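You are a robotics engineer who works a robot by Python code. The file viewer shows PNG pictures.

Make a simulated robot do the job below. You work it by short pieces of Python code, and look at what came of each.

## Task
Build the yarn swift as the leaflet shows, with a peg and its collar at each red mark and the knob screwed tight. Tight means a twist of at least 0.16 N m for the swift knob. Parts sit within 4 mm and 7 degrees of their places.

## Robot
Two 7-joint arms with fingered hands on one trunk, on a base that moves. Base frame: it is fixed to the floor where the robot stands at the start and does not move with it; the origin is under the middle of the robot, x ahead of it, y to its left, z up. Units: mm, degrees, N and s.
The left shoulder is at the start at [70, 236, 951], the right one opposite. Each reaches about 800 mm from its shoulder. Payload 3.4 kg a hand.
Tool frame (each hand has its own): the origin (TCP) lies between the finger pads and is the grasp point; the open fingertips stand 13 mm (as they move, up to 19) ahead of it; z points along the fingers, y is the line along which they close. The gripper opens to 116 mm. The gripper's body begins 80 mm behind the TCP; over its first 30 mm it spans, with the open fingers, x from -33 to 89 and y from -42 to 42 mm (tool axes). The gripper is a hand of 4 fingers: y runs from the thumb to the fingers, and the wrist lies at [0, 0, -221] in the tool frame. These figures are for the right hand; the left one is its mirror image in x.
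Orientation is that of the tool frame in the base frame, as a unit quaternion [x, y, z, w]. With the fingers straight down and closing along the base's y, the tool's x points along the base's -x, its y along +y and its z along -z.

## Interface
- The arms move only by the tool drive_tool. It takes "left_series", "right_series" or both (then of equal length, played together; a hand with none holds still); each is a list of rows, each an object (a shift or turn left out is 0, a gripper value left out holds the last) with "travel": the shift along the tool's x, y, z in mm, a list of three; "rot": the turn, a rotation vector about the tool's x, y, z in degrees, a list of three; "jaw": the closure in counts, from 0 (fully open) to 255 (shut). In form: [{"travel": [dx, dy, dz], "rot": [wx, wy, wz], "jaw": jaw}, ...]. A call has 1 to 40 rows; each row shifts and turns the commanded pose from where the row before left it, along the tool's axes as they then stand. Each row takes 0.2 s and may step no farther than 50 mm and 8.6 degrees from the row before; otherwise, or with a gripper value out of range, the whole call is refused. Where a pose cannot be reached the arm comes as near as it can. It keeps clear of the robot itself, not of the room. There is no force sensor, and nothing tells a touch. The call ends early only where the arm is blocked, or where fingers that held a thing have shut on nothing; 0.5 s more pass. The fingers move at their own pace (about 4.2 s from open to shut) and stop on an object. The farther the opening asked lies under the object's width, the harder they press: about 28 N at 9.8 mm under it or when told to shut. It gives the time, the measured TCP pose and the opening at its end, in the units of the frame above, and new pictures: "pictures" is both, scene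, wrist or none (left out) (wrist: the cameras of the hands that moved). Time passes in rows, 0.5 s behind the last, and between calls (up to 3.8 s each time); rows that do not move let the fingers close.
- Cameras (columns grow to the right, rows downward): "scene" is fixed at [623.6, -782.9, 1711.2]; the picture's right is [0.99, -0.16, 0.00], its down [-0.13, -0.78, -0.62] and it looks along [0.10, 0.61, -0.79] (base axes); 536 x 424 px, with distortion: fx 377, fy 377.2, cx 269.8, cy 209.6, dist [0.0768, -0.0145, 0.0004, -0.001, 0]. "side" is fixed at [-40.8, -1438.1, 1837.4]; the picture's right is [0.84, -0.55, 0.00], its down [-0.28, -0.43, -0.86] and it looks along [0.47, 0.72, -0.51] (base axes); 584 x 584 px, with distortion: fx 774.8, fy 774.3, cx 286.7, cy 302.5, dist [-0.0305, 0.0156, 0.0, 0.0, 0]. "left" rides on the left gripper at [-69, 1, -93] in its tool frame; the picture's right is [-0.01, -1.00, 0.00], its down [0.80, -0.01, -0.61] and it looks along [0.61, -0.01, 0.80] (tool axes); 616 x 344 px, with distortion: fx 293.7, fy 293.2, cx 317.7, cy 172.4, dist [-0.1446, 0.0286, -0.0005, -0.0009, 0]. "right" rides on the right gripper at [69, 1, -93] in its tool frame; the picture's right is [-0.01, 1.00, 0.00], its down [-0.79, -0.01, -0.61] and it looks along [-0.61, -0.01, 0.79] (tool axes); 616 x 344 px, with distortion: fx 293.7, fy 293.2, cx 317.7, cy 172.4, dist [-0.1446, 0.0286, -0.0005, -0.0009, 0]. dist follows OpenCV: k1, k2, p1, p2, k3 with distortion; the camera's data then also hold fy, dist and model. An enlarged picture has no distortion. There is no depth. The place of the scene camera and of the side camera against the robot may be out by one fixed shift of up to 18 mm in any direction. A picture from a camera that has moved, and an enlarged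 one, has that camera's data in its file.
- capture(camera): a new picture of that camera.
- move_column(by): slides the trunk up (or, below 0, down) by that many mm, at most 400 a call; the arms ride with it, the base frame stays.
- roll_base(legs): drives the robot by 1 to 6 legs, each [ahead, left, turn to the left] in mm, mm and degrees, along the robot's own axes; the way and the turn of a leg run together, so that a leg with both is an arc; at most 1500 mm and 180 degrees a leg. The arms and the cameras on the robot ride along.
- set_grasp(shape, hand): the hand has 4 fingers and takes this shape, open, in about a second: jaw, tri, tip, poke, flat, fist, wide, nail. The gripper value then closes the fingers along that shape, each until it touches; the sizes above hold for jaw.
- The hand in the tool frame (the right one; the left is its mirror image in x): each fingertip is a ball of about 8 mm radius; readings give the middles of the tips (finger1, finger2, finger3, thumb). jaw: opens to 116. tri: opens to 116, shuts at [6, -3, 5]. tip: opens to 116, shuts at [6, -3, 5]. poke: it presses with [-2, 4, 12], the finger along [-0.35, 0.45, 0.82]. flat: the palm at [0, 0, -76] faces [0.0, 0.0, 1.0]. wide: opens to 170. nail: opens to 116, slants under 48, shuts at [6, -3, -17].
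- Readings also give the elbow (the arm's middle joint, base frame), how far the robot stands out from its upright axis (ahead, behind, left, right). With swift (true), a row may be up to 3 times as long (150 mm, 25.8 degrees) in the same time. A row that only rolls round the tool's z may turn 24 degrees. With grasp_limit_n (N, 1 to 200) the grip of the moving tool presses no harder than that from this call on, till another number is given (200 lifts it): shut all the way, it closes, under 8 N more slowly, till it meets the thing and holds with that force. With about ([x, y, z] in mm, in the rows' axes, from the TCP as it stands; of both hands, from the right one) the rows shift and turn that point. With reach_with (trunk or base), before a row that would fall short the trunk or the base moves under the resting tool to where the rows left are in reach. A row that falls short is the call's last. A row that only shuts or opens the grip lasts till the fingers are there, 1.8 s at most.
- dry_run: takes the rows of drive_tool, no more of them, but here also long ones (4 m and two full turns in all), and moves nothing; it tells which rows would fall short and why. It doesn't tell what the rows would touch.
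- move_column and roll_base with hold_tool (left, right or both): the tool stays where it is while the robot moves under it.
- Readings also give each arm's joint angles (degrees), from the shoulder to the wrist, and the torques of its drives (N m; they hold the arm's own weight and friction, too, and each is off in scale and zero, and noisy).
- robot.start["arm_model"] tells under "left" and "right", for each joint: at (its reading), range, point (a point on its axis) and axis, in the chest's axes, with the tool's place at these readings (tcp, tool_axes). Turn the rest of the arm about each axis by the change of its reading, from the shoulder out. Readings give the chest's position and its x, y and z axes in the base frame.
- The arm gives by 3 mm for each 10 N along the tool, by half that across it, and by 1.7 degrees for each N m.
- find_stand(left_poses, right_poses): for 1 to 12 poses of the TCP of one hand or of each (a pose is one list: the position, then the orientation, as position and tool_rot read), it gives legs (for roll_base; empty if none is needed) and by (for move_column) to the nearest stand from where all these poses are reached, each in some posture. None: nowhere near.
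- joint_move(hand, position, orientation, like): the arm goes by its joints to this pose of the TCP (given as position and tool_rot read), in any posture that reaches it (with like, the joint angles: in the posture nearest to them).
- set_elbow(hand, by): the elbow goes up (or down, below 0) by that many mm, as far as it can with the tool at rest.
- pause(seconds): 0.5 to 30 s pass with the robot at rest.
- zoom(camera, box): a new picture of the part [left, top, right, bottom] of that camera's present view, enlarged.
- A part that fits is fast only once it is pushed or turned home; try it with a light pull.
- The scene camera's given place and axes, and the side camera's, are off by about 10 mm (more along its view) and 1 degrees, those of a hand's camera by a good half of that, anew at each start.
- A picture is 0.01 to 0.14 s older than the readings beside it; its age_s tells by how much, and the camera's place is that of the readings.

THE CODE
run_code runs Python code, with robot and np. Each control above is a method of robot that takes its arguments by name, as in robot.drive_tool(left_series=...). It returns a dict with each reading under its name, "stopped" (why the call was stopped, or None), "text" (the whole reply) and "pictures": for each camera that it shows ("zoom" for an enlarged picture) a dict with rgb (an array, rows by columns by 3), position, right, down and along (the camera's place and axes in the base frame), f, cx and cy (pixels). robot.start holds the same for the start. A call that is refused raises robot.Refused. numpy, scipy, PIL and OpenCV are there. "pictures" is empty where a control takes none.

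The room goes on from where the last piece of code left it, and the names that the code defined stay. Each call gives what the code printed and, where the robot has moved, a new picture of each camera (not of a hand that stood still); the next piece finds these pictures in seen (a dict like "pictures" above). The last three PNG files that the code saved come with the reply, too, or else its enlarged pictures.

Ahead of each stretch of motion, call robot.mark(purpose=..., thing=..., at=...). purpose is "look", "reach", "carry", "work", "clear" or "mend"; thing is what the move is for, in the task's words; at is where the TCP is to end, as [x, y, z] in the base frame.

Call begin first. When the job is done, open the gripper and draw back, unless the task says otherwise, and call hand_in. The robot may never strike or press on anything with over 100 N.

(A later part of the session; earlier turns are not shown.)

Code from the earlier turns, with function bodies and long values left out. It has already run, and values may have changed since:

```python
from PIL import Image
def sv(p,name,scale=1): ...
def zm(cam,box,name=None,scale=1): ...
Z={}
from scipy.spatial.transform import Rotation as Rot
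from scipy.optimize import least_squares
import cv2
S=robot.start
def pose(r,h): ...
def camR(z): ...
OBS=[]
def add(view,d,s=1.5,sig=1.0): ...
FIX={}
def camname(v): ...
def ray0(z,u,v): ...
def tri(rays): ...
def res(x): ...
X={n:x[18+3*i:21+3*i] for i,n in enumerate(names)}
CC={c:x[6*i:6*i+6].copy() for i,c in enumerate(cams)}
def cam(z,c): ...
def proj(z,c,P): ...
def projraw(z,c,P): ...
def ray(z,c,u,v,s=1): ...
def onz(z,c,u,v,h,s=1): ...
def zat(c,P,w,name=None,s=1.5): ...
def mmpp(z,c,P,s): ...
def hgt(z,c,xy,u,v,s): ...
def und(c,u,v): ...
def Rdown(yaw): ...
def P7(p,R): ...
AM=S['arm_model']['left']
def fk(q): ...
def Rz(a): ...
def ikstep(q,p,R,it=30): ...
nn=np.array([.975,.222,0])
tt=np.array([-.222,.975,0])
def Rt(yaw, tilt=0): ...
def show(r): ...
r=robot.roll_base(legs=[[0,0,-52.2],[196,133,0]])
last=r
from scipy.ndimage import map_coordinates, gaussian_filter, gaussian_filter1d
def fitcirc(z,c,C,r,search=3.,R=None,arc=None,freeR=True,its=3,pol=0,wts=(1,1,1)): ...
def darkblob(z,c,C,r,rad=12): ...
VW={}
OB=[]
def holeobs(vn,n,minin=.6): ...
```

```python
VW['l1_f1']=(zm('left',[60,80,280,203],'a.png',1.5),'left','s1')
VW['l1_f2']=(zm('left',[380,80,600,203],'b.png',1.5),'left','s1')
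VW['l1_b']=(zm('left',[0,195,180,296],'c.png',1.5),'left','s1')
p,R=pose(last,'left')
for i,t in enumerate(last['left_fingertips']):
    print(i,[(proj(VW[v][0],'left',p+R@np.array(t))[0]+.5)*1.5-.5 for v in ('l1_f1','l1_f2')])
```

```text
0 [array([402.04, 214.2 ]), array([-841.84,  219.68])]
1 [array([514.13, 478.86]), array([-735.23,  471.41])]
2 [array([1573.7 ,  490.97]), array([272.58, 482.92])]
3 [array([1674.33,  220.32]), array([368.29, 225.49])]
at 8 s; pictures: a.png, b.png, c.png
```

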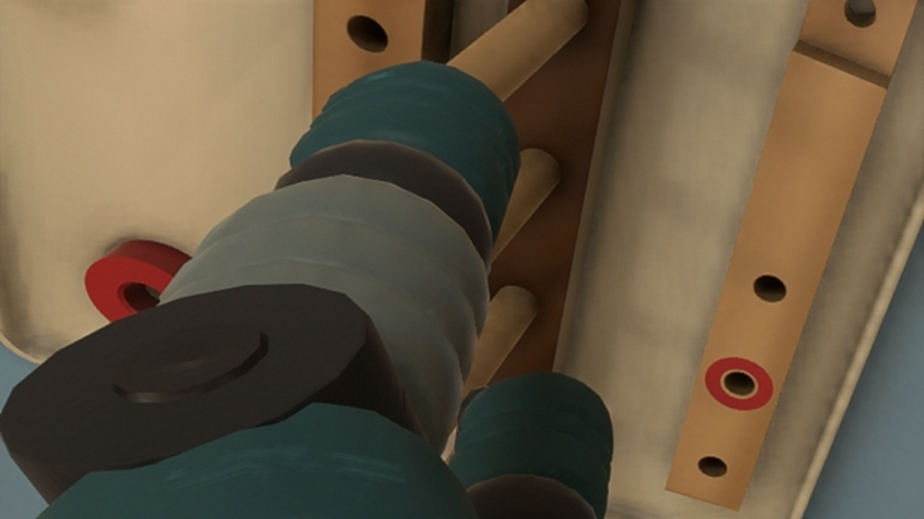

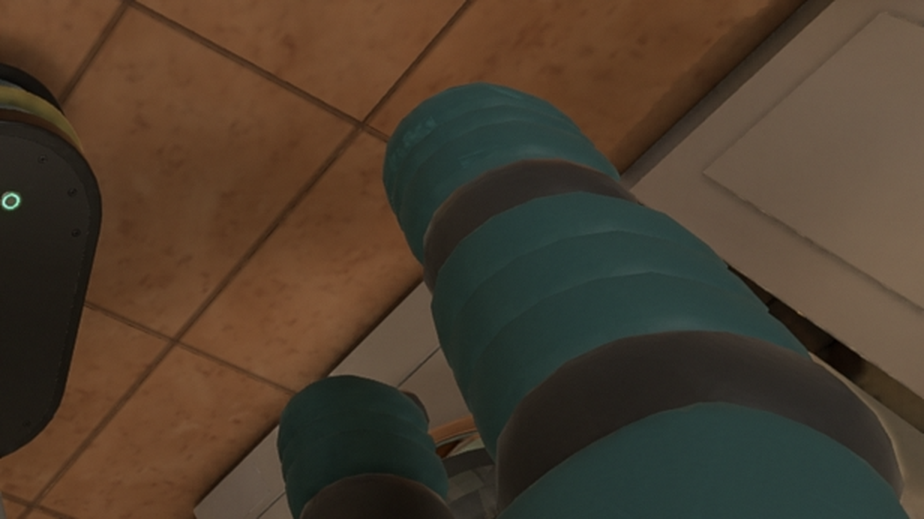

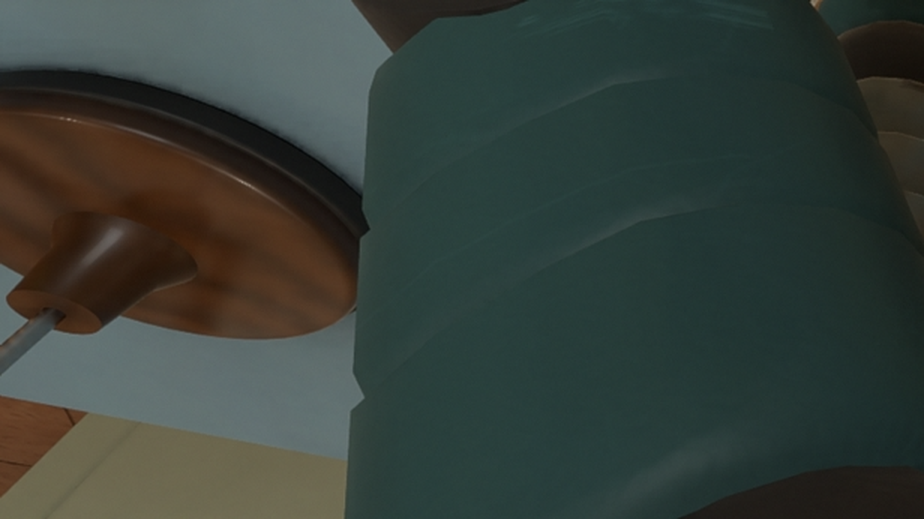

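```python
def addo(view,d,s=1.5,sig=1.0):
    for k,(u,v) in d.items(): OB.append((view,k,(u+.5)/s-.5,(v+.5)/s-.5,sig))
for i,t in enumerate([[-19,66,5],[19,66,5],[19,-66,5],[-19,-66,5]]): FIX['L%d_1'%i]=p+R@np.array(t)
addo('l1_f1',dict(L0_1=(432,140),L1_1=(545,438)),sig=9)
addo('l1_f2',dict(L2_1=(345,440),L3_1=(478,160)),sig=9)
addo('side_h1',dict(L2_1=(241,743),L3_1=(419,779),L0_1=(626,440)),sig=5)
addo('l1_b',dict(cone=(54,312)),sig=2)
addo('l1_w',dict(W=(328,239)),sig=1.5)
def BA(verbose=True):
    global X
    cnt={}
    for o in OB: cnt[o[1]]=cnt.get(o[1],0)+1
    names=sorted(n for n in cnt if n not in FIX and n in X)
    cams=['side','scene','right','left'];ps=sorted({VW[o[0]][2] for o in OB if VW[o[0]][1]=='left'})
    n0=24+6*len(ps)
    byv={}
    for o in OB:
        if o[1] in names or o[1] in FIX: byv.setdefault(o[0],[]).append(o)
    def res(x,dbg=False):
        C={c:x[6*i:6*i+6] for i,c in enumerate(cams)};Pn={c:x[24+6*i:30+6*i] for i,c in enumerate(ps)}
        Y={n:x[n0+3*i:n0+3+3*i] for i,n in enumerate(names)};Y.update(FIX);out=[]
        for vn,L in byv.items():
            z,c,pid=VW[vn];k=C[c].copy()
            if c=='left' and L[0][1] not in FIX: k=k+Pn[pid]
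            R=camR(z)@Rot.from_rotvec(np.radians(k[3:])).as_matrix();o=z['position']+camR(z)@k[:3]
            q=(np.array([Y[l[1]] for l in L])-o)@R;m=np.array([l[2:] for l in L])
            e=(z['f']*q[:,:2]/q[:,2:]+[z['cx'],z['cy']]-m[:,:2])/m[:,2:]
            if dbg:
                for l,ee in zip(L,e):
                    if np.abs(ee).max()>2.5: print('out',l[0],l[1],ee)
            out+=list(e.ravel())
        for c in cams:
            h=c in('left','right');out+=list(C[c][:3]/(5 if h else 14))+list(C[c][3:]/(.5 if h else .8))
        for c in ps: out+=list(Pn[c][:3]/.35)+list(Pn[c][3:]/.08)
        top=[n for n in names if n[0] in 'AB' and n!='Ac'];zt=np.mean([Y[n][2] for n in top])
        out+=[(Y[n][2]-zt)/.1 for n in top]
        for b in 'AB':
            d=(Y[b+'6']-Y[b+'1'])[:2];m=(Y[b+'6']+Y[b+'1'])[:2]/2
            for n,s in zip('23c45',(-145,-100,0,100,145)): out+=list((Y[b+n][:2]-m-d*s/380)/.2)
        for g in 'PC':
            zs=[Y[g+i][2] for i in '1234'];out+=list((zs-np.mean(zs))/.15)
        out+=list((Y['pin']-Y['cone'])[:2]/.15)
        return np.array(out)
    x0=np.r_[np.concatenate([CC[c] for c in cams]),np.zeros(6*len(ps)),np.concatenate([X[n] for n in names])]
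    sol=least_squares(res,x0,loss='soft_l1',f_scale=2);x=sol.x;res(x,True)
    sd=np.sqrt(np.diag(np.linalg.inv(sol.jac.T@sol.jac)))
    print('rms',np.sqrt(np.mean(sol.fun**2)))
    for i,c in enumerate(cams): CC[c]=x[6*i:6*i+6].copy();print(c,CC[c],sd[6*i:6*i+6])
    for i,c in enumerate(ps): print(c,x[24+6*i:30+6*i])
    for i,n in enumerate(names):
        X[n]=x[n0+3*i:n0+3+3*i].copy()
        if verbose is True or (verbose and n in verbose): print(n,X[n],sd[n0+3*i:n0+3+3*i])
    print('len',np.linalg.norm(X['A6']-X['A1']))
BA()
```

```text
rms 0.2748006481095775
side [ 3.47  6.81  5.4   0.19  0.17 -0.32] [3.9  2.21 4.45 0.08 0.15 0.1 ]
scene [ 7.19 10.8   8.62 -0.05 -0.2  -0.4 ] [3.39 2.67 2.36 0.16 0.22 0.15]
right [ 3.55  2.88 -1.79 -0.52 -0.47 -0.44] [1.57 1.28 1.25 0.12 0.15 0.13]
left [-6.53  5.59  5.52 -0.13 -0.07 -0.03] [0.93 0.8  0.95 0.17 0.2  0.17]
s1 [-0.    0.07 -0.03 -0.01  0.    0.  ]
A1 [ 598.18 -170.89  824.45] [0.95 1.24 1.33]
A2 [ 609.29 -214.48  824.48] [0.9  1.14 1.33]
A3 [ 620.39 -258.11  824.47] [0.86 1.04 1.33]
A4 [ 669.8  -451.92  824.46] [0.92 0.9  1.33]
A5 [ 680.94 -495.5   824.47] [0.98 0.93 1.33]
A6 [ 692.04 -539.14  824.46] [1.05 0.98 1.33]
Ac [ 645.12 -355.07  814.3 ] [0.85 0.91 1.35]
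B1 [ 734.22 -176.27  824.46] [1.24 1.32 1.33]
B2 [ 745.26 -219.9   824.47] [1.21 1.24 1.33]
B3 [ 756.43 -263.6   824.47] [1.2  1.17 1.33]
B4 [ 805.53 -457.49  824.45] [1.3  1.1  1.33]
B5 [ 816.52 -501.12  824.46] [1.35 1.14 1.33]
B6 [ 827.63 -544.75  824.46] [1.41 1.2  1.33]
Bc [ 780.96 -360.52  824.46] [1.21 1.08 1.33]
C1 [ 728.59 -114.16  816.12] [1.66 1.77 1.47]
C2 [ 792.56 -109.05  816.12] [1.74 1.82 1.47]
C3 [ 725.07 -413.35  816.13] [1.21 1.11 1.46]
C4 [ 898.98 -455.99  816.13] [1.78 1.43 1.46]
P1 [ 673.16 -143.    906.04] [1.24 1.51 1.24]
P2 [ 686.87 -196.93  906.05] [1.19 1.38 1.24]
P3 [ 700.8  -251.3   906.04] [1.15 1.28 1.24]
P4 [ 714.37 -305.68  906.05] [1.14 1.21 1.24]
W [ 850.6  -221.26  811.94] [1.75 1.61 1.68]
cone [873.06 219.34 859.87] [2.8  4.57 2.78]
pin [873.06 219.34 902.14] [2.8  4.57 2.95]
len 380.0266113085822
at 8 s; pictures: none, as the robot has not moved
```

```python
from scipy.spatial.transform import Slerp
def jw(op): return int(np.clip(round(255*(1-op/116)),0,255))
def cur(): return pose(last,'left')
def mkpath(wps,start=None,vmax=42,wmax=8,blend=40):
    """wps: list of (p,R); returns eased poses along a path with rounded corners"""
    W=[start or cur()]+[(np.array(p,float),R) for p,R in wps]
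    Ps=[w[0] for w in W];sl=Slerp(np.arange(len(W)),Rot.from_matrix([w[1] for w in W]))
    lin=lambda u:np.array([np.interp(u,np.arange(len(W)),[p[k] for p in Ps]) for k in range(3)])
    L=[max(np.linalg.norm(Ps[i+1]-Ps[i]),1e-6) for i in range(len(W)-1)]
    U=[];P=[];u0=0
    for i in range(1,len(W)):
        if i<len(W)-1: a=min(blend/L[i-1],.5);b=min(blend/L[i],.5)
        else: a=b=0
        for u in np.linspace(u0,i-a,60): U.append(u);P.append(lin(u))
        if a>0:
            for s in np.linspace(0,1,40)[1:-1]:
                w=np.array([(1-s)**2,2*s*(1-s),s*s]);U.append(w@[i-a,i,i+b]);P.append(w@np.array([lin(i-a),Ps[i],lin(i+b)]))
        u0=i+b
    U=np.array(U);P=np.array(P);Rs=sl(U)
    ds=np.maximum(np.linalg.norm(np.diff(P,axis=0),axis=1)/vmax,np.degrees((Rs[:-1].inv()*Rs[1:]).magnitude())/wmax)+1e-9
    s=np.r_[0,np.cumsum(ds)];T=s[-1];N=1
    while True:
        v=np.minimum(1,np.minimum(np.arange(1,N+1),np.arange(N,0,-1))/3.)
        if v.sum()>=T: break
        N+=1
    sk=np.cumsum(v)/v.sum()*T
    return [(np.array([np.interp(x,s,P[:,k]) for k in range(3)]),sl(min(np.interp(x,s,U),len(W)-1)).as_matrix()) for x in sk]
def torows(poses,start=None):
    p,R=start or cur();rows=[]
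    for p1,R1 in poses:
        rows.append(dict(travel=[float(a) for a in R.T@(p1-p)],rot=[float(a) for a in np.degrees(Rot.from_matrix(R.T@R1).as_rotvec())]));p,R=p1,R1
    return rows
def drive(rows,**kw):
    global last
    last=robot.drive_tool(left_series=rows,**kw);p,R=cur()
    print('stop',last['stopped'],'t',last['time_s'],'p',p,'yaw %.2f'%np.degrees(np.arctan2(-R[0,1],R[1,1])),'z',R[:,2].round(4).tolist(),'open',last['left_opening'],'\n  q',last['left_joint angles'],'tau',last['left_joint torques'])
    extra=[l for l in last['text'].split('\n') if not l.startswith(('left_','right_','time_s','trunk','robot x','stands','chest'))]
    if extra: print('  ',extra)
    return last
def go(wps,jaw=None,jaw_at=0,dry=False,vmax=42,wmax=8,blend=40,**kw):
    rows=torows(mkpath(wps,vmax=vmax,wmax=wmax,blend=blend))
    if jaw is not None: rows[min(jaw_at,len(rows)-1)]['jaw']=jaw
    if dry: print(len(rows),robot.dry_run(left_series=rows)['text']);return
    drive(rows,**kw);p,R=cur()
    print('  rows',len(rows),'err',p-np.array(wps[-1][0]),np.degrees(Rot.from_matrix(R@wps[-1][1].T).as_rotvec()))
RW=Rt(14);TIP=np.array([-6,-3,5.])
tgt=np.r_[X['W'][:2],865]-RW@TIP
go([([800,-275,980],Rt(2)),(tgt,RW)],dry=True,blend=80)
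robot.mark(purpose='reach',thing='washer',at=[float(a) for a in tgt-[0,0,52]])
last=robot.set_grasp(shape='tip',hand='left');show(last)
go([([800,-275,980],Rt(2)),(tgt,RW)],jaw=jw(54),blend=80);print(last['left_fingertips'])
```

```text
13 every row is in reach
left fingertips at the last pose, as now bent (base frame): [[846.0, -151.0, 865.0], [809.0, -160.0, 865.0], [841.0, -288.0, 865.0], [878.0, -279.0, 865.0]]
{'stopped': None, 'time_s': 9.4, 'left_position': [619.0, -429.3, 1043.6], 'left_tool_rot': [0.442, 0.897, 0.002, 0.0], 'left_opening': 115.9, 'left_fingertips': [[-18.5, 66.0, 4.6], [18.7, 66.0, 5.1], [19.4, -66.6, 4.8], [-18.5, -65.8, 5.4]], 'left_joint angles': [121.9, 19.3, -117.2, 75.6, -57.1, 84.2, -42.7], 'left_joint torques': [17.95, 0.03, 4.31, -2.58, -0.15, 0.18, 0.08], 'robot x, y, heading': [221.9, -67.4, -52.2], 'chest position': [222.5, -69.1, 1151.5]}
stop None t 13.2 p [ 844.1 -219.8  869.1] yaw 14.01 z [-0.0032, -0.0064, -1.0] open 53.7 
  q [107.9, 62.7, -124.8, 85.8, -80.0, 71.8, -4.6] tau [15.17, -1.4, 5.29, -1.23, -0.19, 0.3, 0.07]
   ["left joints allow a turn about the tool's z of: [160.0, -180.0]"]
  rows 13 err [ 0.05 -0.   -0.9 ] [-0.37  0.19  0.01]
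[[-19.4, 35.3, 5.3], [18.6, 35.4, 5.1], [18.2, -34.2, 4.6], [-19.2, -34.1, 3.6]]
at 13 s; pictures: scene, left, side
```

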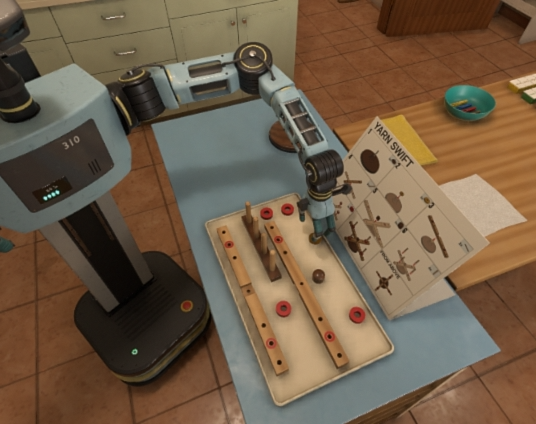

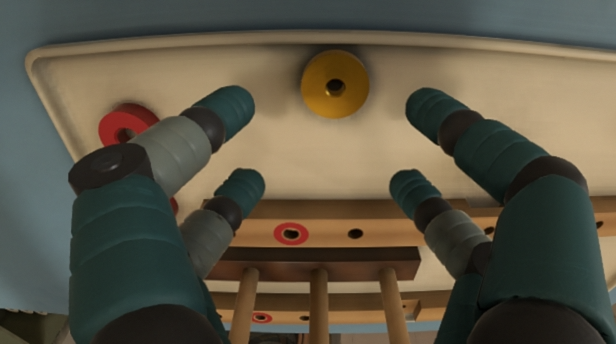

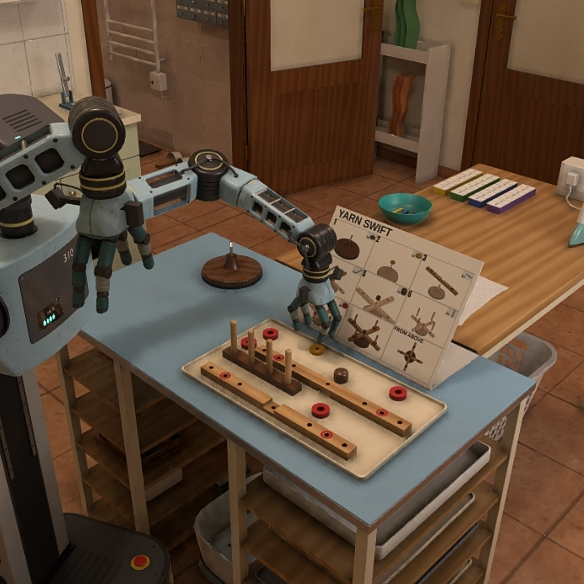

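```python
VW['l2_w']=(zm('left',[230,20,440,138],'a.png',1.5),'left','s2')
VW['l2_a']=(zm('left',[215,205,455,340],'b.png',1.5),'left','s2')
VW['l2_c']=(zm('left',[60,90,200,168]),'left','s2')
for n in ('B2','B3','A2'): holeobs('l2_a',n)
z=VW['l2_w'][0]
f=fitcirc(z,'left',X['W'],18,3);print({k:f[k] for k in('C','r','inl')})
f2=fitcirc(z,'left',f['C'],5.3,.6);print({k:f2[k] for k in('C','r','inl')})
zs=zat('side',X['W']+[0,0,50],97,'c.png',1.5)
```

```text
l2_a B2 [-2.72 -1.5 ] 5.49 0.81
l2_a B3 [-2.82 -1.21] 5.52 1.0
l2_a A2 [-2.2  -1.37] 5.38 0.96
{'C': array([ 847.67, -222.99,  811.94]), 'r': np.float64(18.688609882948697), 'inl': np.float64(0.5888888888888889)}
{'C': array([ 847.22, -223.13,  811.94]), 'r': np.float64(4.7738754474599245), 'inl': np.float64(0.9)}
at 13 s; pictures: a.png, b.png, c.png
```

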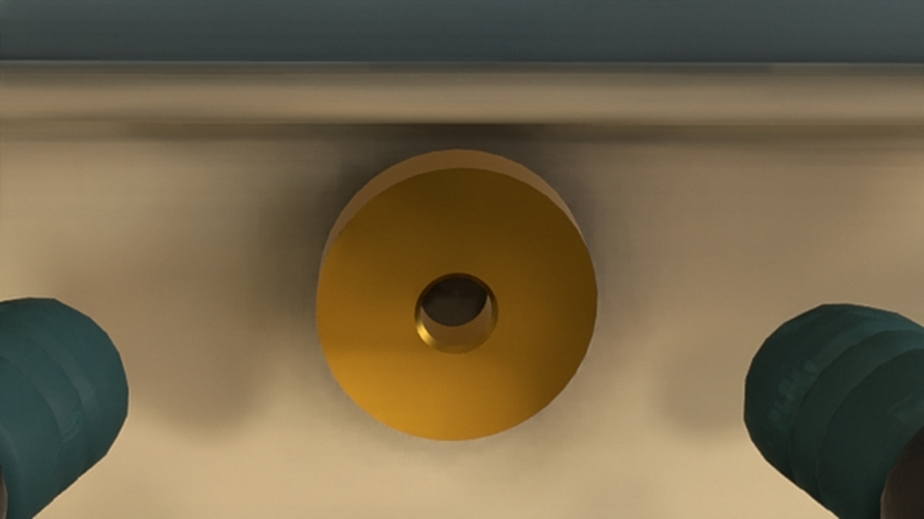

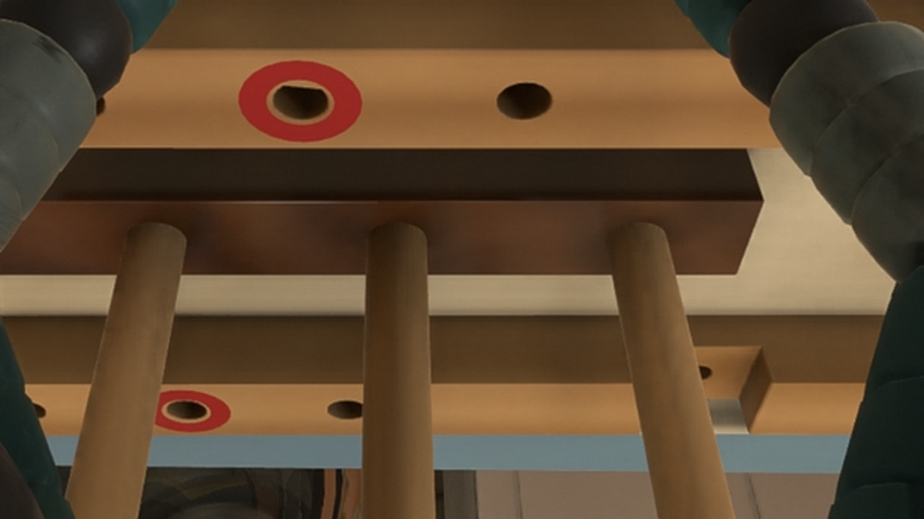

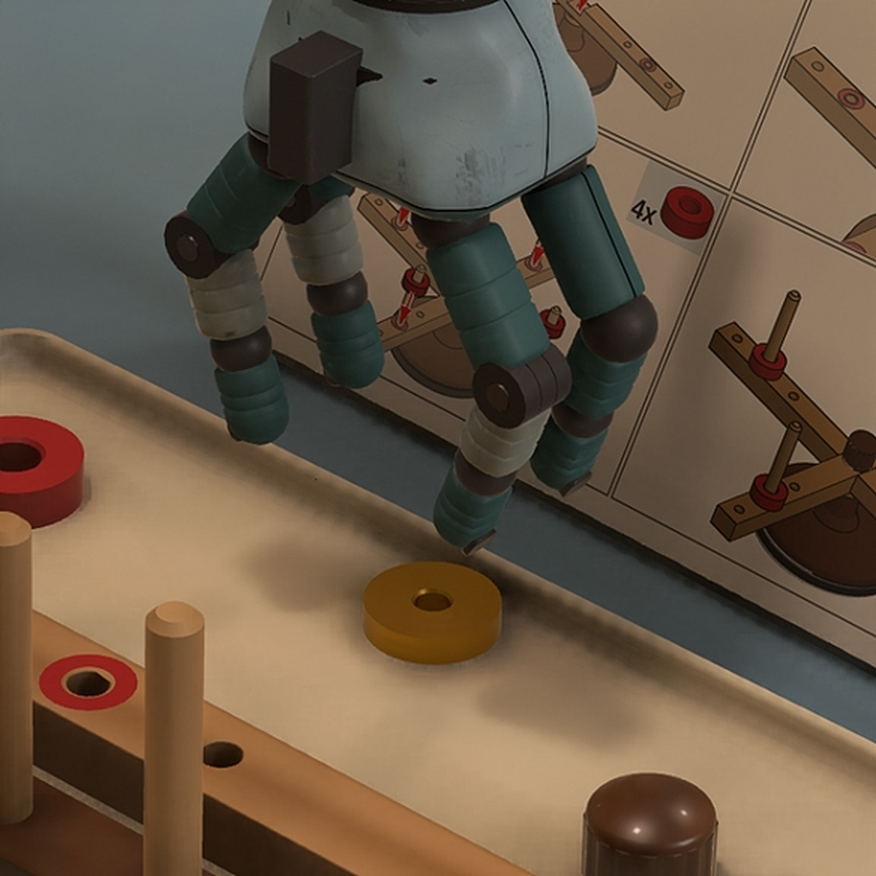

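```python
def pf(f,t=''): print(t,None if f is None else (f['C'],round(float(f['r']),2),round(float(f['inl']),2)))
f=fitcirc(z,'left',[846.7,-223.2,811.94],18,.8);pf(f)
OB.append(('l2_w','W',*f['uv'],.8))
for v in ('l1_w','r0_a','side_a','sc_a'):
    zz,c,_=VW[v];g=fitcirc(zz,c,X['W'],18,1.2);pf(g,v)
    if g['inl']>.7:
        OB[:]=[o for o in OB if not(o[0]==v and o[1]=='W')];OB.append((v,'W',*g['uv'],.5))
p,R=cur()
for i,t in enumerate([[-19,35,5],[19,35,5],[19,-34.5,5],[-19,-34.5,4.5]]): FIX['L%d_2'%i]=p+R@np.array(t)
print([(proj(z,'left',FIX[k])[0]+.5)*1.5-.5 for k in('L0_2','L3_2')],8/mmpp(z,'left',FIX['L0_2'],1.5))
BA(['W','B2','Ac','Bc','pin','cone','P4'])
zb=zat('left',X['B2'],103,'a.png',1.5)
for v in (62,72,124): print(v,(onz(z,'left',457,v,812,1.5)-X['W'])@Rz(14)[:,0])
```

```text
(array([ 846.65, -223.35,  811.94]), 17.94, 0.99)
l1_w (array([ 850.57, -221.26,  811.94]), 17.98, 1.0)
r0_a (array([ 851.11, -221.72,  811.94]), 18.01, 0.99)
side_a (array([ 850.83, -220.88,  811.94]), 17.97, 0.97)
sc_a (array([ 850.32, -221.27,  811.94]), 17.89, 0.99)
[array([ 32.79, 345.83]), array([858.99, 354.49])] 94.95868723119447
rms 0.3132318693709867
side [ 4.66  5.7   8.28  0.14  0.12 -0.32] [3.27 1.98 3.32 0.07 0.12 0.08]
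scene [ 8.66 10.86  9.83 -0.11 -0.34 -0.36] [2.86 2.51 1.98 0.14 0.17 0.12]
right [ 2.07  2.88 -1.63 -0.54 -0.52 -0.46] [1.26 1.08 1.19 0.11 0.12 0.11]
left [-6.01  5.43  4.35 -0.23  0.03 -0.  ] [0.87 0.68 0.88 0.1  0.14 0.13]
s1 [ 0.14  0.09  0.15  0.01  0.05 -0.01]
s2 [-0.   -0.05 -0.27 -0.01 -0.03  0.01]
Ac [ 644.05 -356.47  815.85] [0.54 0.68 0.82]
B2 [ 743.71 -221.85  825.99] [0.58 0.67 0.81]
Bc [ 779.4  -361.91  826.  ] [0.65 0.8  0.81]
P4 [ 713.16 -307.15  907.2 ] [0.84 0.97 0.95]
W [ 848.02 -223.68  814.24] [0.71 0.8  0.9 ]
cone [870.56 215.82 860.91] [2.05 3.93 2.39]
pin [870.56 215.82 903.22] [2.05 3.93 2.74]
len 378.7787840361815
62 28.524206690674806
72 27.486296428208295
124 21.926893718953558
at 13 s; pictures: a.png
```

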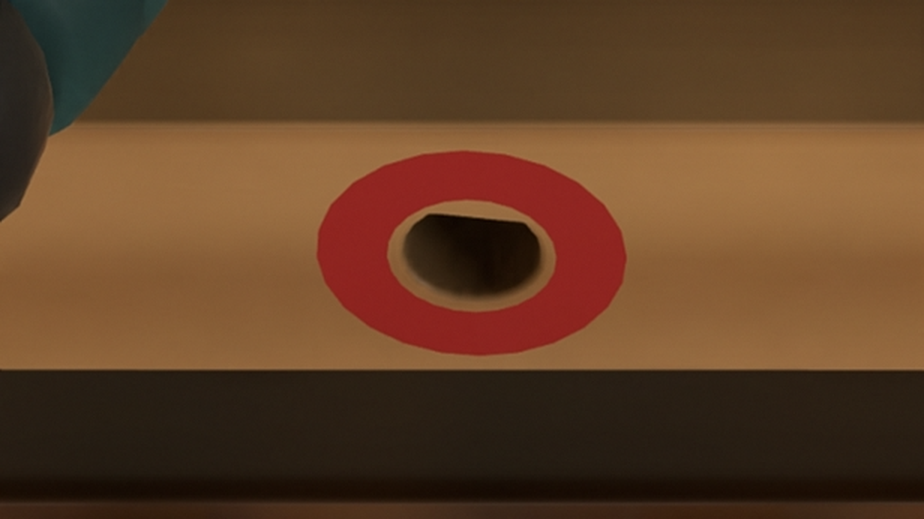

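```python
p,R=cur();print(R.T@(z['position']-p));print((R.T@camR(z)).round(4).tolist())
p0,R0=pose(S,'left');z0=S['pictures']['left'];print(R0.T@(z0['position']-p0));print((R0.T@camR(z0)).round(4).tolist())
print({k:z[k] for k in('f','cx','cy')})
for uv in [(35,297),(835,303),(128,395),(745,405)]:
    o,d=ray(z,'left',*uv,1.5);o=R.T@(o-p);d=R.T@d
    c=np.array([-19,35 if uv[0]<400 else -34.7,5]);print(o,np.linalg.norm(np.cross(c-o,d)))
zf=zm('left',[160,70,500,260],'a.png',2)
im=np.array(Image.open('a.png'))
for k in range(4):
    P=FIX['L%d_2'%k];uv=(proj(zf,'left',P)[0]+.5)*2-.5;cv2.circle(im,tuple(int(a) for a in uv),int(8/mmpp(zf,'left',P,2)),(255,255,0),1)
Image.fromarray(im).save('a.png')
im=np.array(Image.fromarray(zs['rgb']).resize((1168,1168),Image.LANCZOS))
for k in range(4):
    P=FIX['L%d_2'%k];uv=(proj(zs,'side',P)[0]+.5)*2-.5;cv2.circle(im,tuple(int(a) for a in uv),int(8/mmpp(zs,'side',P,2)),(255,255,0),1)
Image.fromarray(im).save('b.png')
```

```text
[-66.73  -1.07 -91.21]
[[-0.0072, 0.7955, 0.6059], [-1.0, -0.0066, -0.0032], [0.0016, -0.6059, 0.7955]]
[-69.62  -0.28 -92.54]
[[-0.0085, 0.796, 0.6051], [-1.0, -0.0087, -0.0026], [0.0033, -0.6052, 0.7961]]
{'f': 789.7, 'cx': 255.8, 'cy': 439.3}
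[-59.73   4.89 -91.05] 4.35229439971599
[-59.73   4.89 -91.05] 4.479163522265782
[-59.73   4.89 -91.05] 8.99501451805431
[-59.73   4.89 -91.05] 8.960838350794598
at 13 s; pictures: a.png, b.png
```

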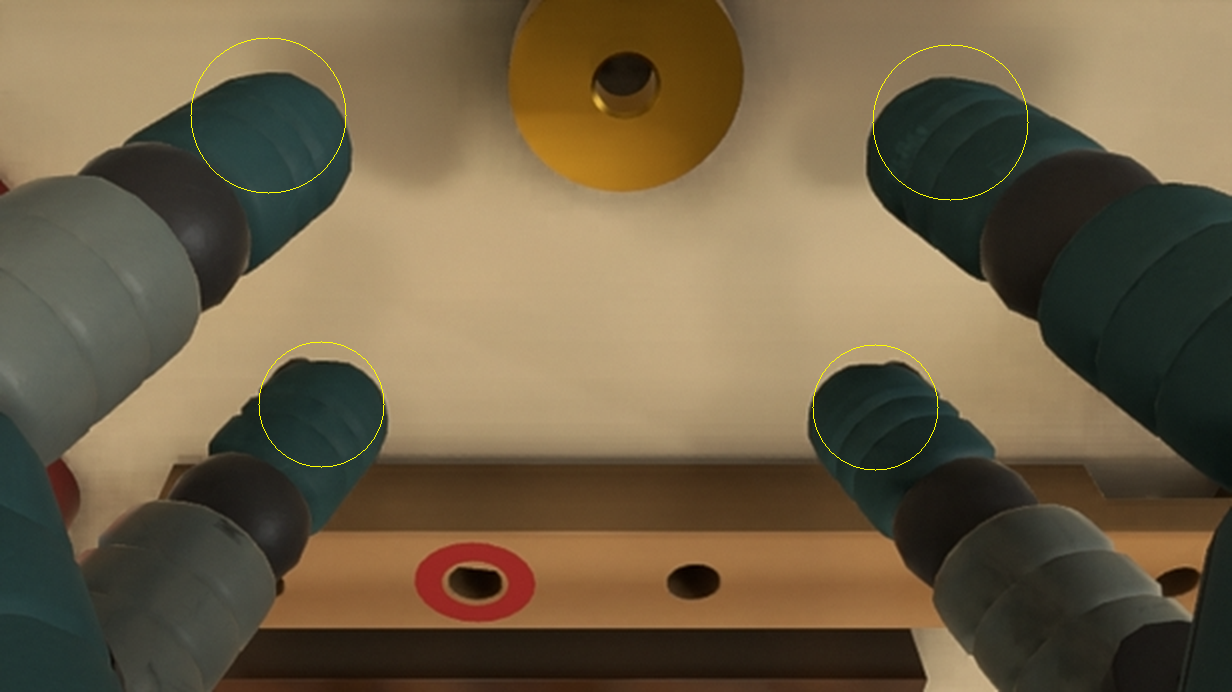

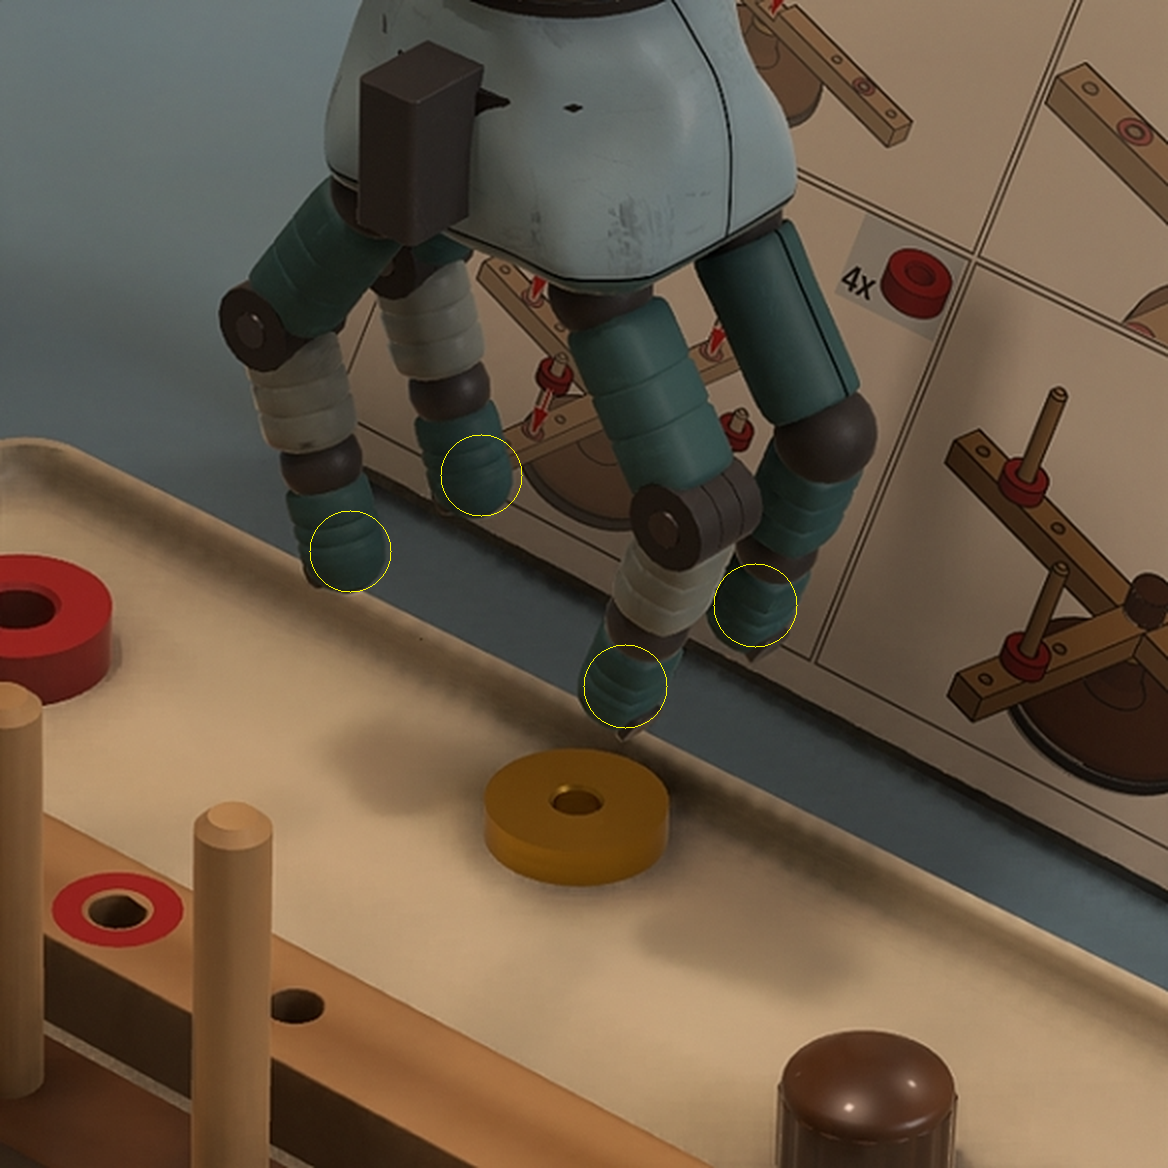

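```python
p1,R1=pose(r,'left');z1=VW['l1_a'][0];print('s1',R1.T@(z1['position']-p1),(R1.T@camR(z1)).round(4).tolist())
print(seen['left']['position'],z['position'],zf['position'],seen['left']['along'].tolist(),z['along'].tolist())
c=robot.capture(camera='left');print(c.keys(),c['text'])
for rr,zz in((S,S['pictures']['right']),(last,robot.capture(camera='right')['pictures']['right'])):
    pp,RR=pose(rr,'right');print('right',pp,RR.T@(zz['position']-pp))
print(r['right_position'],last['right_position'],r['chest position'],last['chest position'],last['chest axes'],last['robot x, y, heading'])
def fkw(rr):
    a,b,_,_=fk(rr['left_joint angles']);A=np.array(rr['chest axes']).T
    return np.array(rr['chest position'])+A@a,A@b
for rr in (S,r,last):
    a,b=fkw(rr);pp,RR=pose(rr,'left');print(a-pp,np.degrees(Rot.from_matrix(b@RR.T).as_rotvec()))
for pp,RR,zz in((p0,R0,z0),(p1,R1,z1),(p,R,z)): print('world diff',zz['position']-(pp+RR@[-69,1,-93]))
```

```text
s1 [-71.29  -1.12 -92.84] [[-0.0094, 0.7935, 0.6086], [-1.0, -0.0066, -0.0069], [-0.0015, -0.6085, 0.7935]]
[ 909.4 -204.1  960. ] [ 909.4 -204.1  960. ] [ 909.4 -204.1  960. ] [-0.5897, -0.1549, -0.7926] [-0.5897, -0.1549, -0.7926]
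dict_keys(['stopped', 'text', 'taken', 'pictures']) taken
right [ 385.9 -216.9 1097.1] [ 68.8    1.78 -92.3 ]
right [ 286.2 -504.4 1296.7] [ 69.07   1.24 -93.7 ]
[285.0, -505.7, 1295.5] [286.2, -504.4, 1296.7] [222.1, -69.6, 1151.4] [223.2, -69.4, 1151.3] [[0.6097, -0.7926, -0.0024], [0.7926, 0.6097, -0.0006], [0.002, -0.0015, 1.0]] [221.9, -67.4, -52.2]
[-2.64 -0.37  0.92] [ 0.12 -0.16  0.04]
[-0.67  1.6   1.68] [-0.01  0.08  0.07]
[-1.31  0.8   1.29] [ 0.03 -0.16 -0.06]
world diff [ 0.61 -1.29 -0.46]
world diff [-0.28 -3.11 -0.17]
world diff [-1.71 -2.57 -1.77]
at 13 s; pictures: none, as the robot has not moved
```

```python
C0=np.array([-69.2,-.4,-92.4]);RC0=Rot.from_matrix([R0.T@camR(z0),R1.T@camR(z1),R.T@camR(z)]).mean().as_matrix()
def fuse(zz,rr):
    if 'tp' in zz: return zz
    pp,RR=pose(rr,'left');Rm=Rot.from_matrix([RR,camR(zz)@RC0.T]).mean().as_matrix()
    pm=(pp+zz['position']-Rm@C0)/2
    zz['tp']=pm;zz['tR']=Rm;zz['position']=pm+Rm@C0;zz['right'],zz['down'],zz['along']=(Rm@RC0).T
    return zz
for k,(zz,c,pid) in VW.items():
    if c=='left': fuse(zz,{'s1':r,'s2':last}[pid])
def zm(cam,box,name=None,scale=1):
    z=dict(robot.zoom(camera=cam,box=[int(b) for b in box])['pictures']['zoom'])
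    if cam=='left': fuse(z,last)
    if name: sv(z,name,scale)
    return z
VW['l2_f']=(fuse(zf,last),'left','s2');VW['side_h2']=(zs,'side','s2')
for i,t in enumerate([[-19,66,5],[19,66,5],[19,-66,5],[-19,-66,5]]): FIX['L%d_1'%i]=z1['tp']+z1['tR']@np.array(t)
for i,t in enumerate([[-19,34.9,5],[19,34.9,5],[19,-34.8,5],[-19,-34.8,5]]): FIX['L%d_2'%i]=zf['tp']+zf['tR']@np.array(t)
addo('l2_f',dict(L0_2=(270,152),L1_2=(321,425),L2_2=(875,428),L3_2=(948,157)),s=2,sig=3)
addo('side_h2',dict(L0_2=(469,474),L1_2=(342,549),L2_2=(622,688),L3_2=(751,608)),s=2,sig=4)
def BA(verbose=True):
    global X
    cnt={}
    for o in OB: cnt[o[1]]=cnt.get(o[1],0)+1
    names=sorted(n for n in cnt if n not in FIX and n in X)
    cams=['side','scene','right','left'];ps=sorted({VW[o[0]][2] for o in OB if VW[o[0]][1]=='left'})
    n0=24+6*len(ps);byv={}
    for o in OB:
        if o[1] in names or o[1] in FIX: byv.setdefault(o[0],[]).append(o)
    def res(x,dbg=False):
        C={c:x[6*i:6*i+6] for i,c in enumerate(cams)};Pn={c:x[24+6*i:30+6*i] for i,c in enumerate(ps)}
        Y={n:x[n0+3*i:n0+3+3*i] for i,n in enumerate(names)};Y.update(FIX);out=[]
        for vn,L in byv.items():
            z,c,pid=VW[vn];k=C[c].copy()
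            if c=='left' and L[0][1] not in FIX: k=k+Pn[pid]
            R=camR(z)@Rot.from_rotvec(np.radians(k[3:])).as_matrix();o=z['position']+camR(z)@k[:3]
            q=(np.array([Y[l[1]] for l in L])-o)@R;m=np.array([l[2:] for l in L])
            e=(z['f']*q[:,:2]/q[:,2:]+[z['cx'],z['cy']]-m[:,:2])/m[:,2:]
            if dbg:
                for l,ee in zip(L,e):
                    if np.abs(ee).max()>2.5: print('out',l[0],l[1],ee)
            out+=list(e.ravel())
        for c in cams:
            h=c in('left','right');out+=list(C[c][:3]/(5 if h else 14))+list(C[c][3:]/(.5 if h else .8))
        for c in ps: out+=list(Pn[c][:3]/.65)+list(Pn[c][3:]/.08)
        top=[n for n in names if n[0] in 'AB' and n!='Ac'];zt=np.mean([Y[n][2] for n in top])
        out+=[(Y[n][2]-zt)/.1 for n in top]
        for b in 'AB':
            d=(Y[b+'6']-Y[b+'1'])[:2];m=(Y[b+'6']+Y[b+'1'])[:2]/2;out.append((np.linalg.norm(d)-380)/.4)
            for n,s in zip('23c45',(-145,-100,0,100,145)): out+=list((Y[b+n][:2]-m-d*s/380)/.2)
        for g in 'PC':
            zs=[Y[g+i][2] for i in '1234'];out+=list((zs-np.mean(zs))/.15)
        out+=list((Y['pin']-Y['cone'])[:2]/.15)
        return np.array(out)
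    x0=np.r_[np.concatenate([CC[c] for c in cams]),np.zeros(6*len(ps)),np.concatenate([X[n] for n in names])]
    sol=least_squares(res,x0,loss='soft_l1',f_scale=2);x=sol.x;res(x,True)
    sd=np.sqrt(np.diag(np.linalg.inv(sol.jac.T@sol.jac)))
    print('rms',np.sqrt(np.mean(sol.fun**2)))
    for i,c in enumerate(cams): CC[c]=x[6*i:6*i+6].copy();print(c,CC[c],sd[6*i:6*i+6])
    for i,c in enumerate(ps): print(c,x[24+6*i:30+6*i])
    for i,n in enumerate(names):
        X[n]=x[n0+3*i:n0+3+3*i].copy()
        if verbose is True or (verbose and n in verbose): print(n,X[n],sd[n0+3*i:n0+3+3*i])
    print('len',np.linalg.norm(X['A6']-X['A1']))
BA(['W','B2','Ac','Bc','pin','cone','P4'])
def tool(z,P): return z['tR'].T@(np.array(P)-z['tp'])
def byrad(z,f,r):
    o,_=cam(z,'left');return o+(f['C']-o)*r/f['r']
f=fitcirc(z,'left',X['W'],18,1.2);pf(f);Wc=byrad(z,f,18);print(Wc,tool(z,Wc),z['tp'],tool(z,cam(z,'left')[0]))
```

```text
rms 0.2990525036344995
side [ 3.01  6.33  4.53  0.14  0.21 -0.27] [2.92 1.96 1.63 0.07 0.1  0.08]
scene [ 7.89 11.25  8.16 -0.1  -0.22 -0.31] [2.69 2.45 0.96 0.14 0.16 0.11]
right [ 2.91  2.65 -1.34 -0.53 -0.55 -0.39] [1.2  1.04 0.92 0.11 0.11 0.1 ]
left [-5.33  3.8   4.66 -0.18 -0.03  0.07] [0.46 0.38 0.6  0.1  0.13 0.12]
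s1 [ 0.19  0.49 -0.23 -0.03  0.02 -0.  ]
s2 [-0.29 -0.08 -0.06  0.02 -0.02  0.01]
Ac [ 644.86 -356.37  814.1 ] [0.47 0.53 0.59]
B2 [ 745.11 -221.43  824.23] [0.48 0.52 0.56]
Bc [ 780.66 -362.02  824.24] [0.52 0.55 0.56]
P4 [ 714.24 -307.03  905.76] [0.8  0.85 0.76]
W [ 849.93 -223.36  812.34] [0.52 0.6  0.65]
cone [873.32 217.48 859.4 ] [1.93 3.78 2.29]
pin [873.32 217.48 901.67] [1.94 3.78 2.67]
len 379.9558618582093
 (array([ 849.87, -223.74,  812.34]), 17.93, 0.99)
[ 849.68 -223.83  811.81] [-5.9  -4.65 56.69] [ 842.99 -220.39  868.5 ] [-63.3    4.88 -91.  ]
at 13 s; pictures: none, as the robot has not moved
```

```python
p,R=cur();d=np.array([13.1,-4.65,51.2])
robot.mark(purpose='reach',thing='washer',at=[float(a) for a in p+R@d])
rows=torows(mkpath([(p+R@[13.1,-4.65,30],R),(p+R@d,R)],vmax=22,blend=15))
rows[1]['jaw']=jw(48)
rows+=[dict(jaw=jw(29))]
drive(rows,grasp_limit_n=12);print(last['left_fingertips'])
z=zm('left',[230,50,440,168],'a.png',1.5)
zs=zat('side',X['W']+[0,0,20],97,'b.png',1.5)
f=fitcirc(z,'left',z['tp']+z['tR']@[-19,0,5.3],18,2,arc=[(150,240)],freeR=False);pf(f);print(tool(z,f['C']),z['tp'])
```

```text
stop None t 15.9 p [ 832.1 -227.2  816.7] yaw 14.01 z [-0.0035, -0.0045, -1.0] open 31.0 
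  q [98.5, 60.5, -121.8, 84.6, -82.9, 66.0, -2.2] tau [14.76, -0.79, 4.98, -1.13, -0.18, 0.02, -0.02]
   ["left joints allow a turn about the tool's z of: [170.0, -170.0]"]
[[-19.0, 24.0, 3.6], [19.1, 17.5, 3.4], [18.6, -17.9, 2.5], [-19.0, -22.6, 4.2]]
 (array([ 850.15, -221.82,  812.21]), 18.0, 1.0)
[-19.67   0.77   5.29] [ 831.27 -227.32  817.57]
at 16 s; pictures: scene, left, side, a.png, b.png
```

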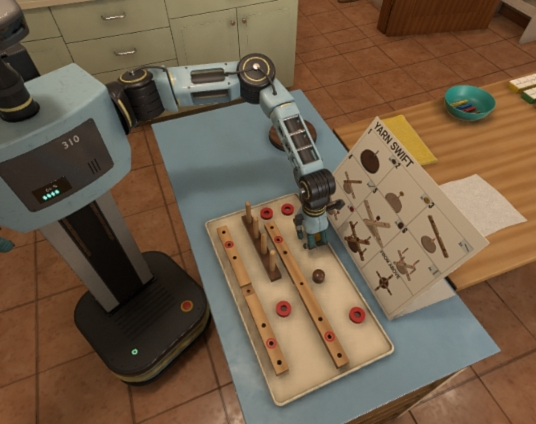

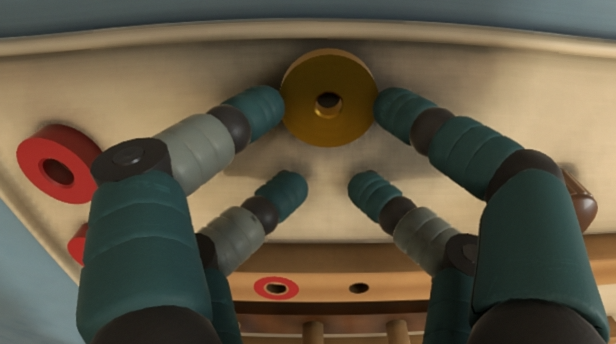

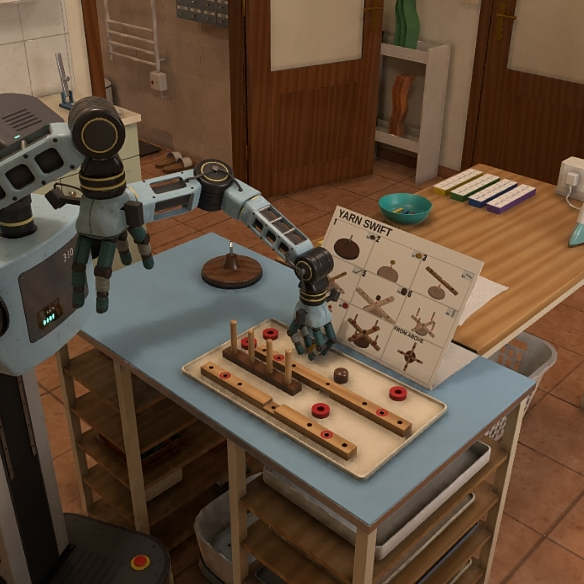

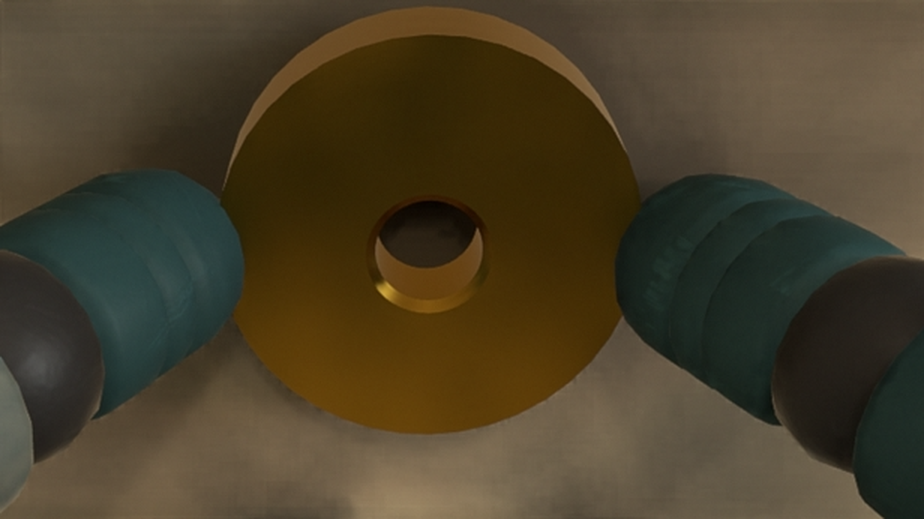

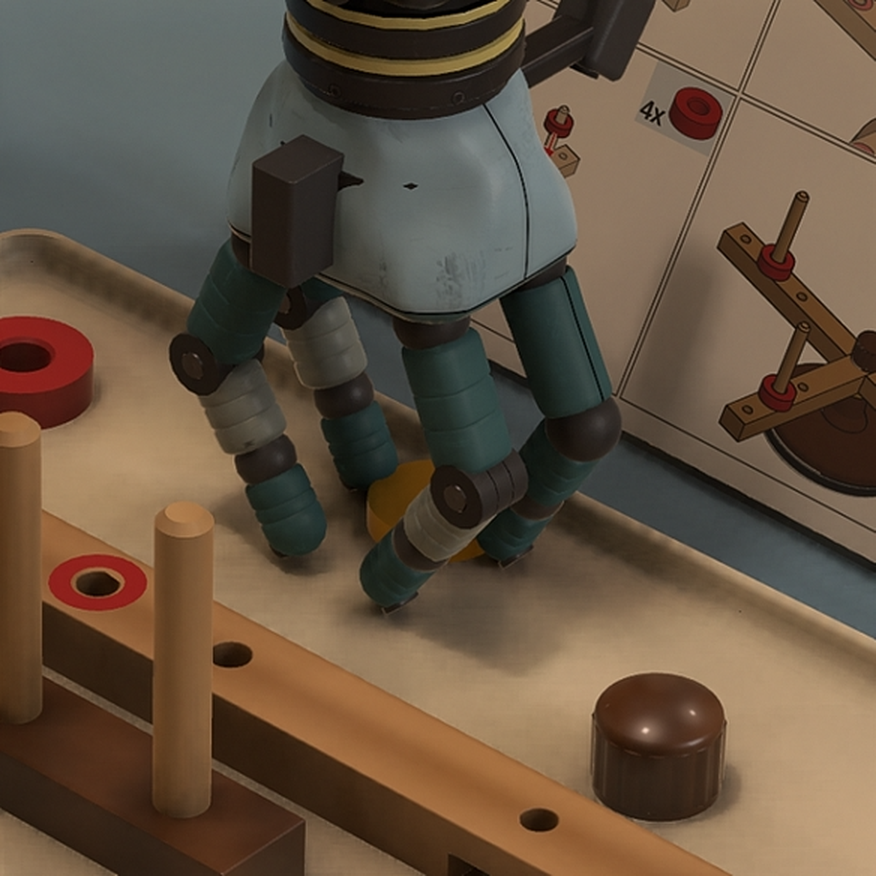

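```python
p,R=cur()
robot.mark(purpose='carry',thing='washer',at=[855.,213.,873.])
drive([dict(travel=[0,0,-d]) for d in (3,6,8)]);print(last['left_fingertips'])
z=zm('left',[230,45,440,163],'a.png',1.5)
zs=zat('side',X['W']+[0,0,20],97,'b.png',1.5)
zc=zat('scene',X['W']+[0,0,20],89,'c.png',1.5)
f=fitcirc(z,'left',z['tp']+z['tR']@[-19.6,.7,5.3],18,1.2,R=z['tR']);pf(f);print(tool(z,f['C']),z['tp'])
```

```text
stop None t 17.1 p [ 831.2 -227.3  835.6] yaw 14.01 z [-0.0032, -0.0064, -1.0] open 27.5 
  q [100.3, 61.6, -121.0, 85.8, -83.0, 68.3, -2.1] tau [14.59, -1.46, 5.12, -1.43, -0.16, 0.26, -0.02]
   ["left joints allow a turn about the tool's z of: [170.0, -170.0]"]
[[-18.9, 22.2, 4.0], [19.5, 21.2, 5.5], [19.2, -22.0, 5.4], [-19.0, -22.0, 5.0]]
 (array([ 850.2 , -222.51,  829.76]), 17.72, 0.56)
[-19.82   0.69   5.3 ] [ 831.15 -227.95  835.15]
at 17 s; pictures: scene, left, side, a.png, b.png, c.png
```

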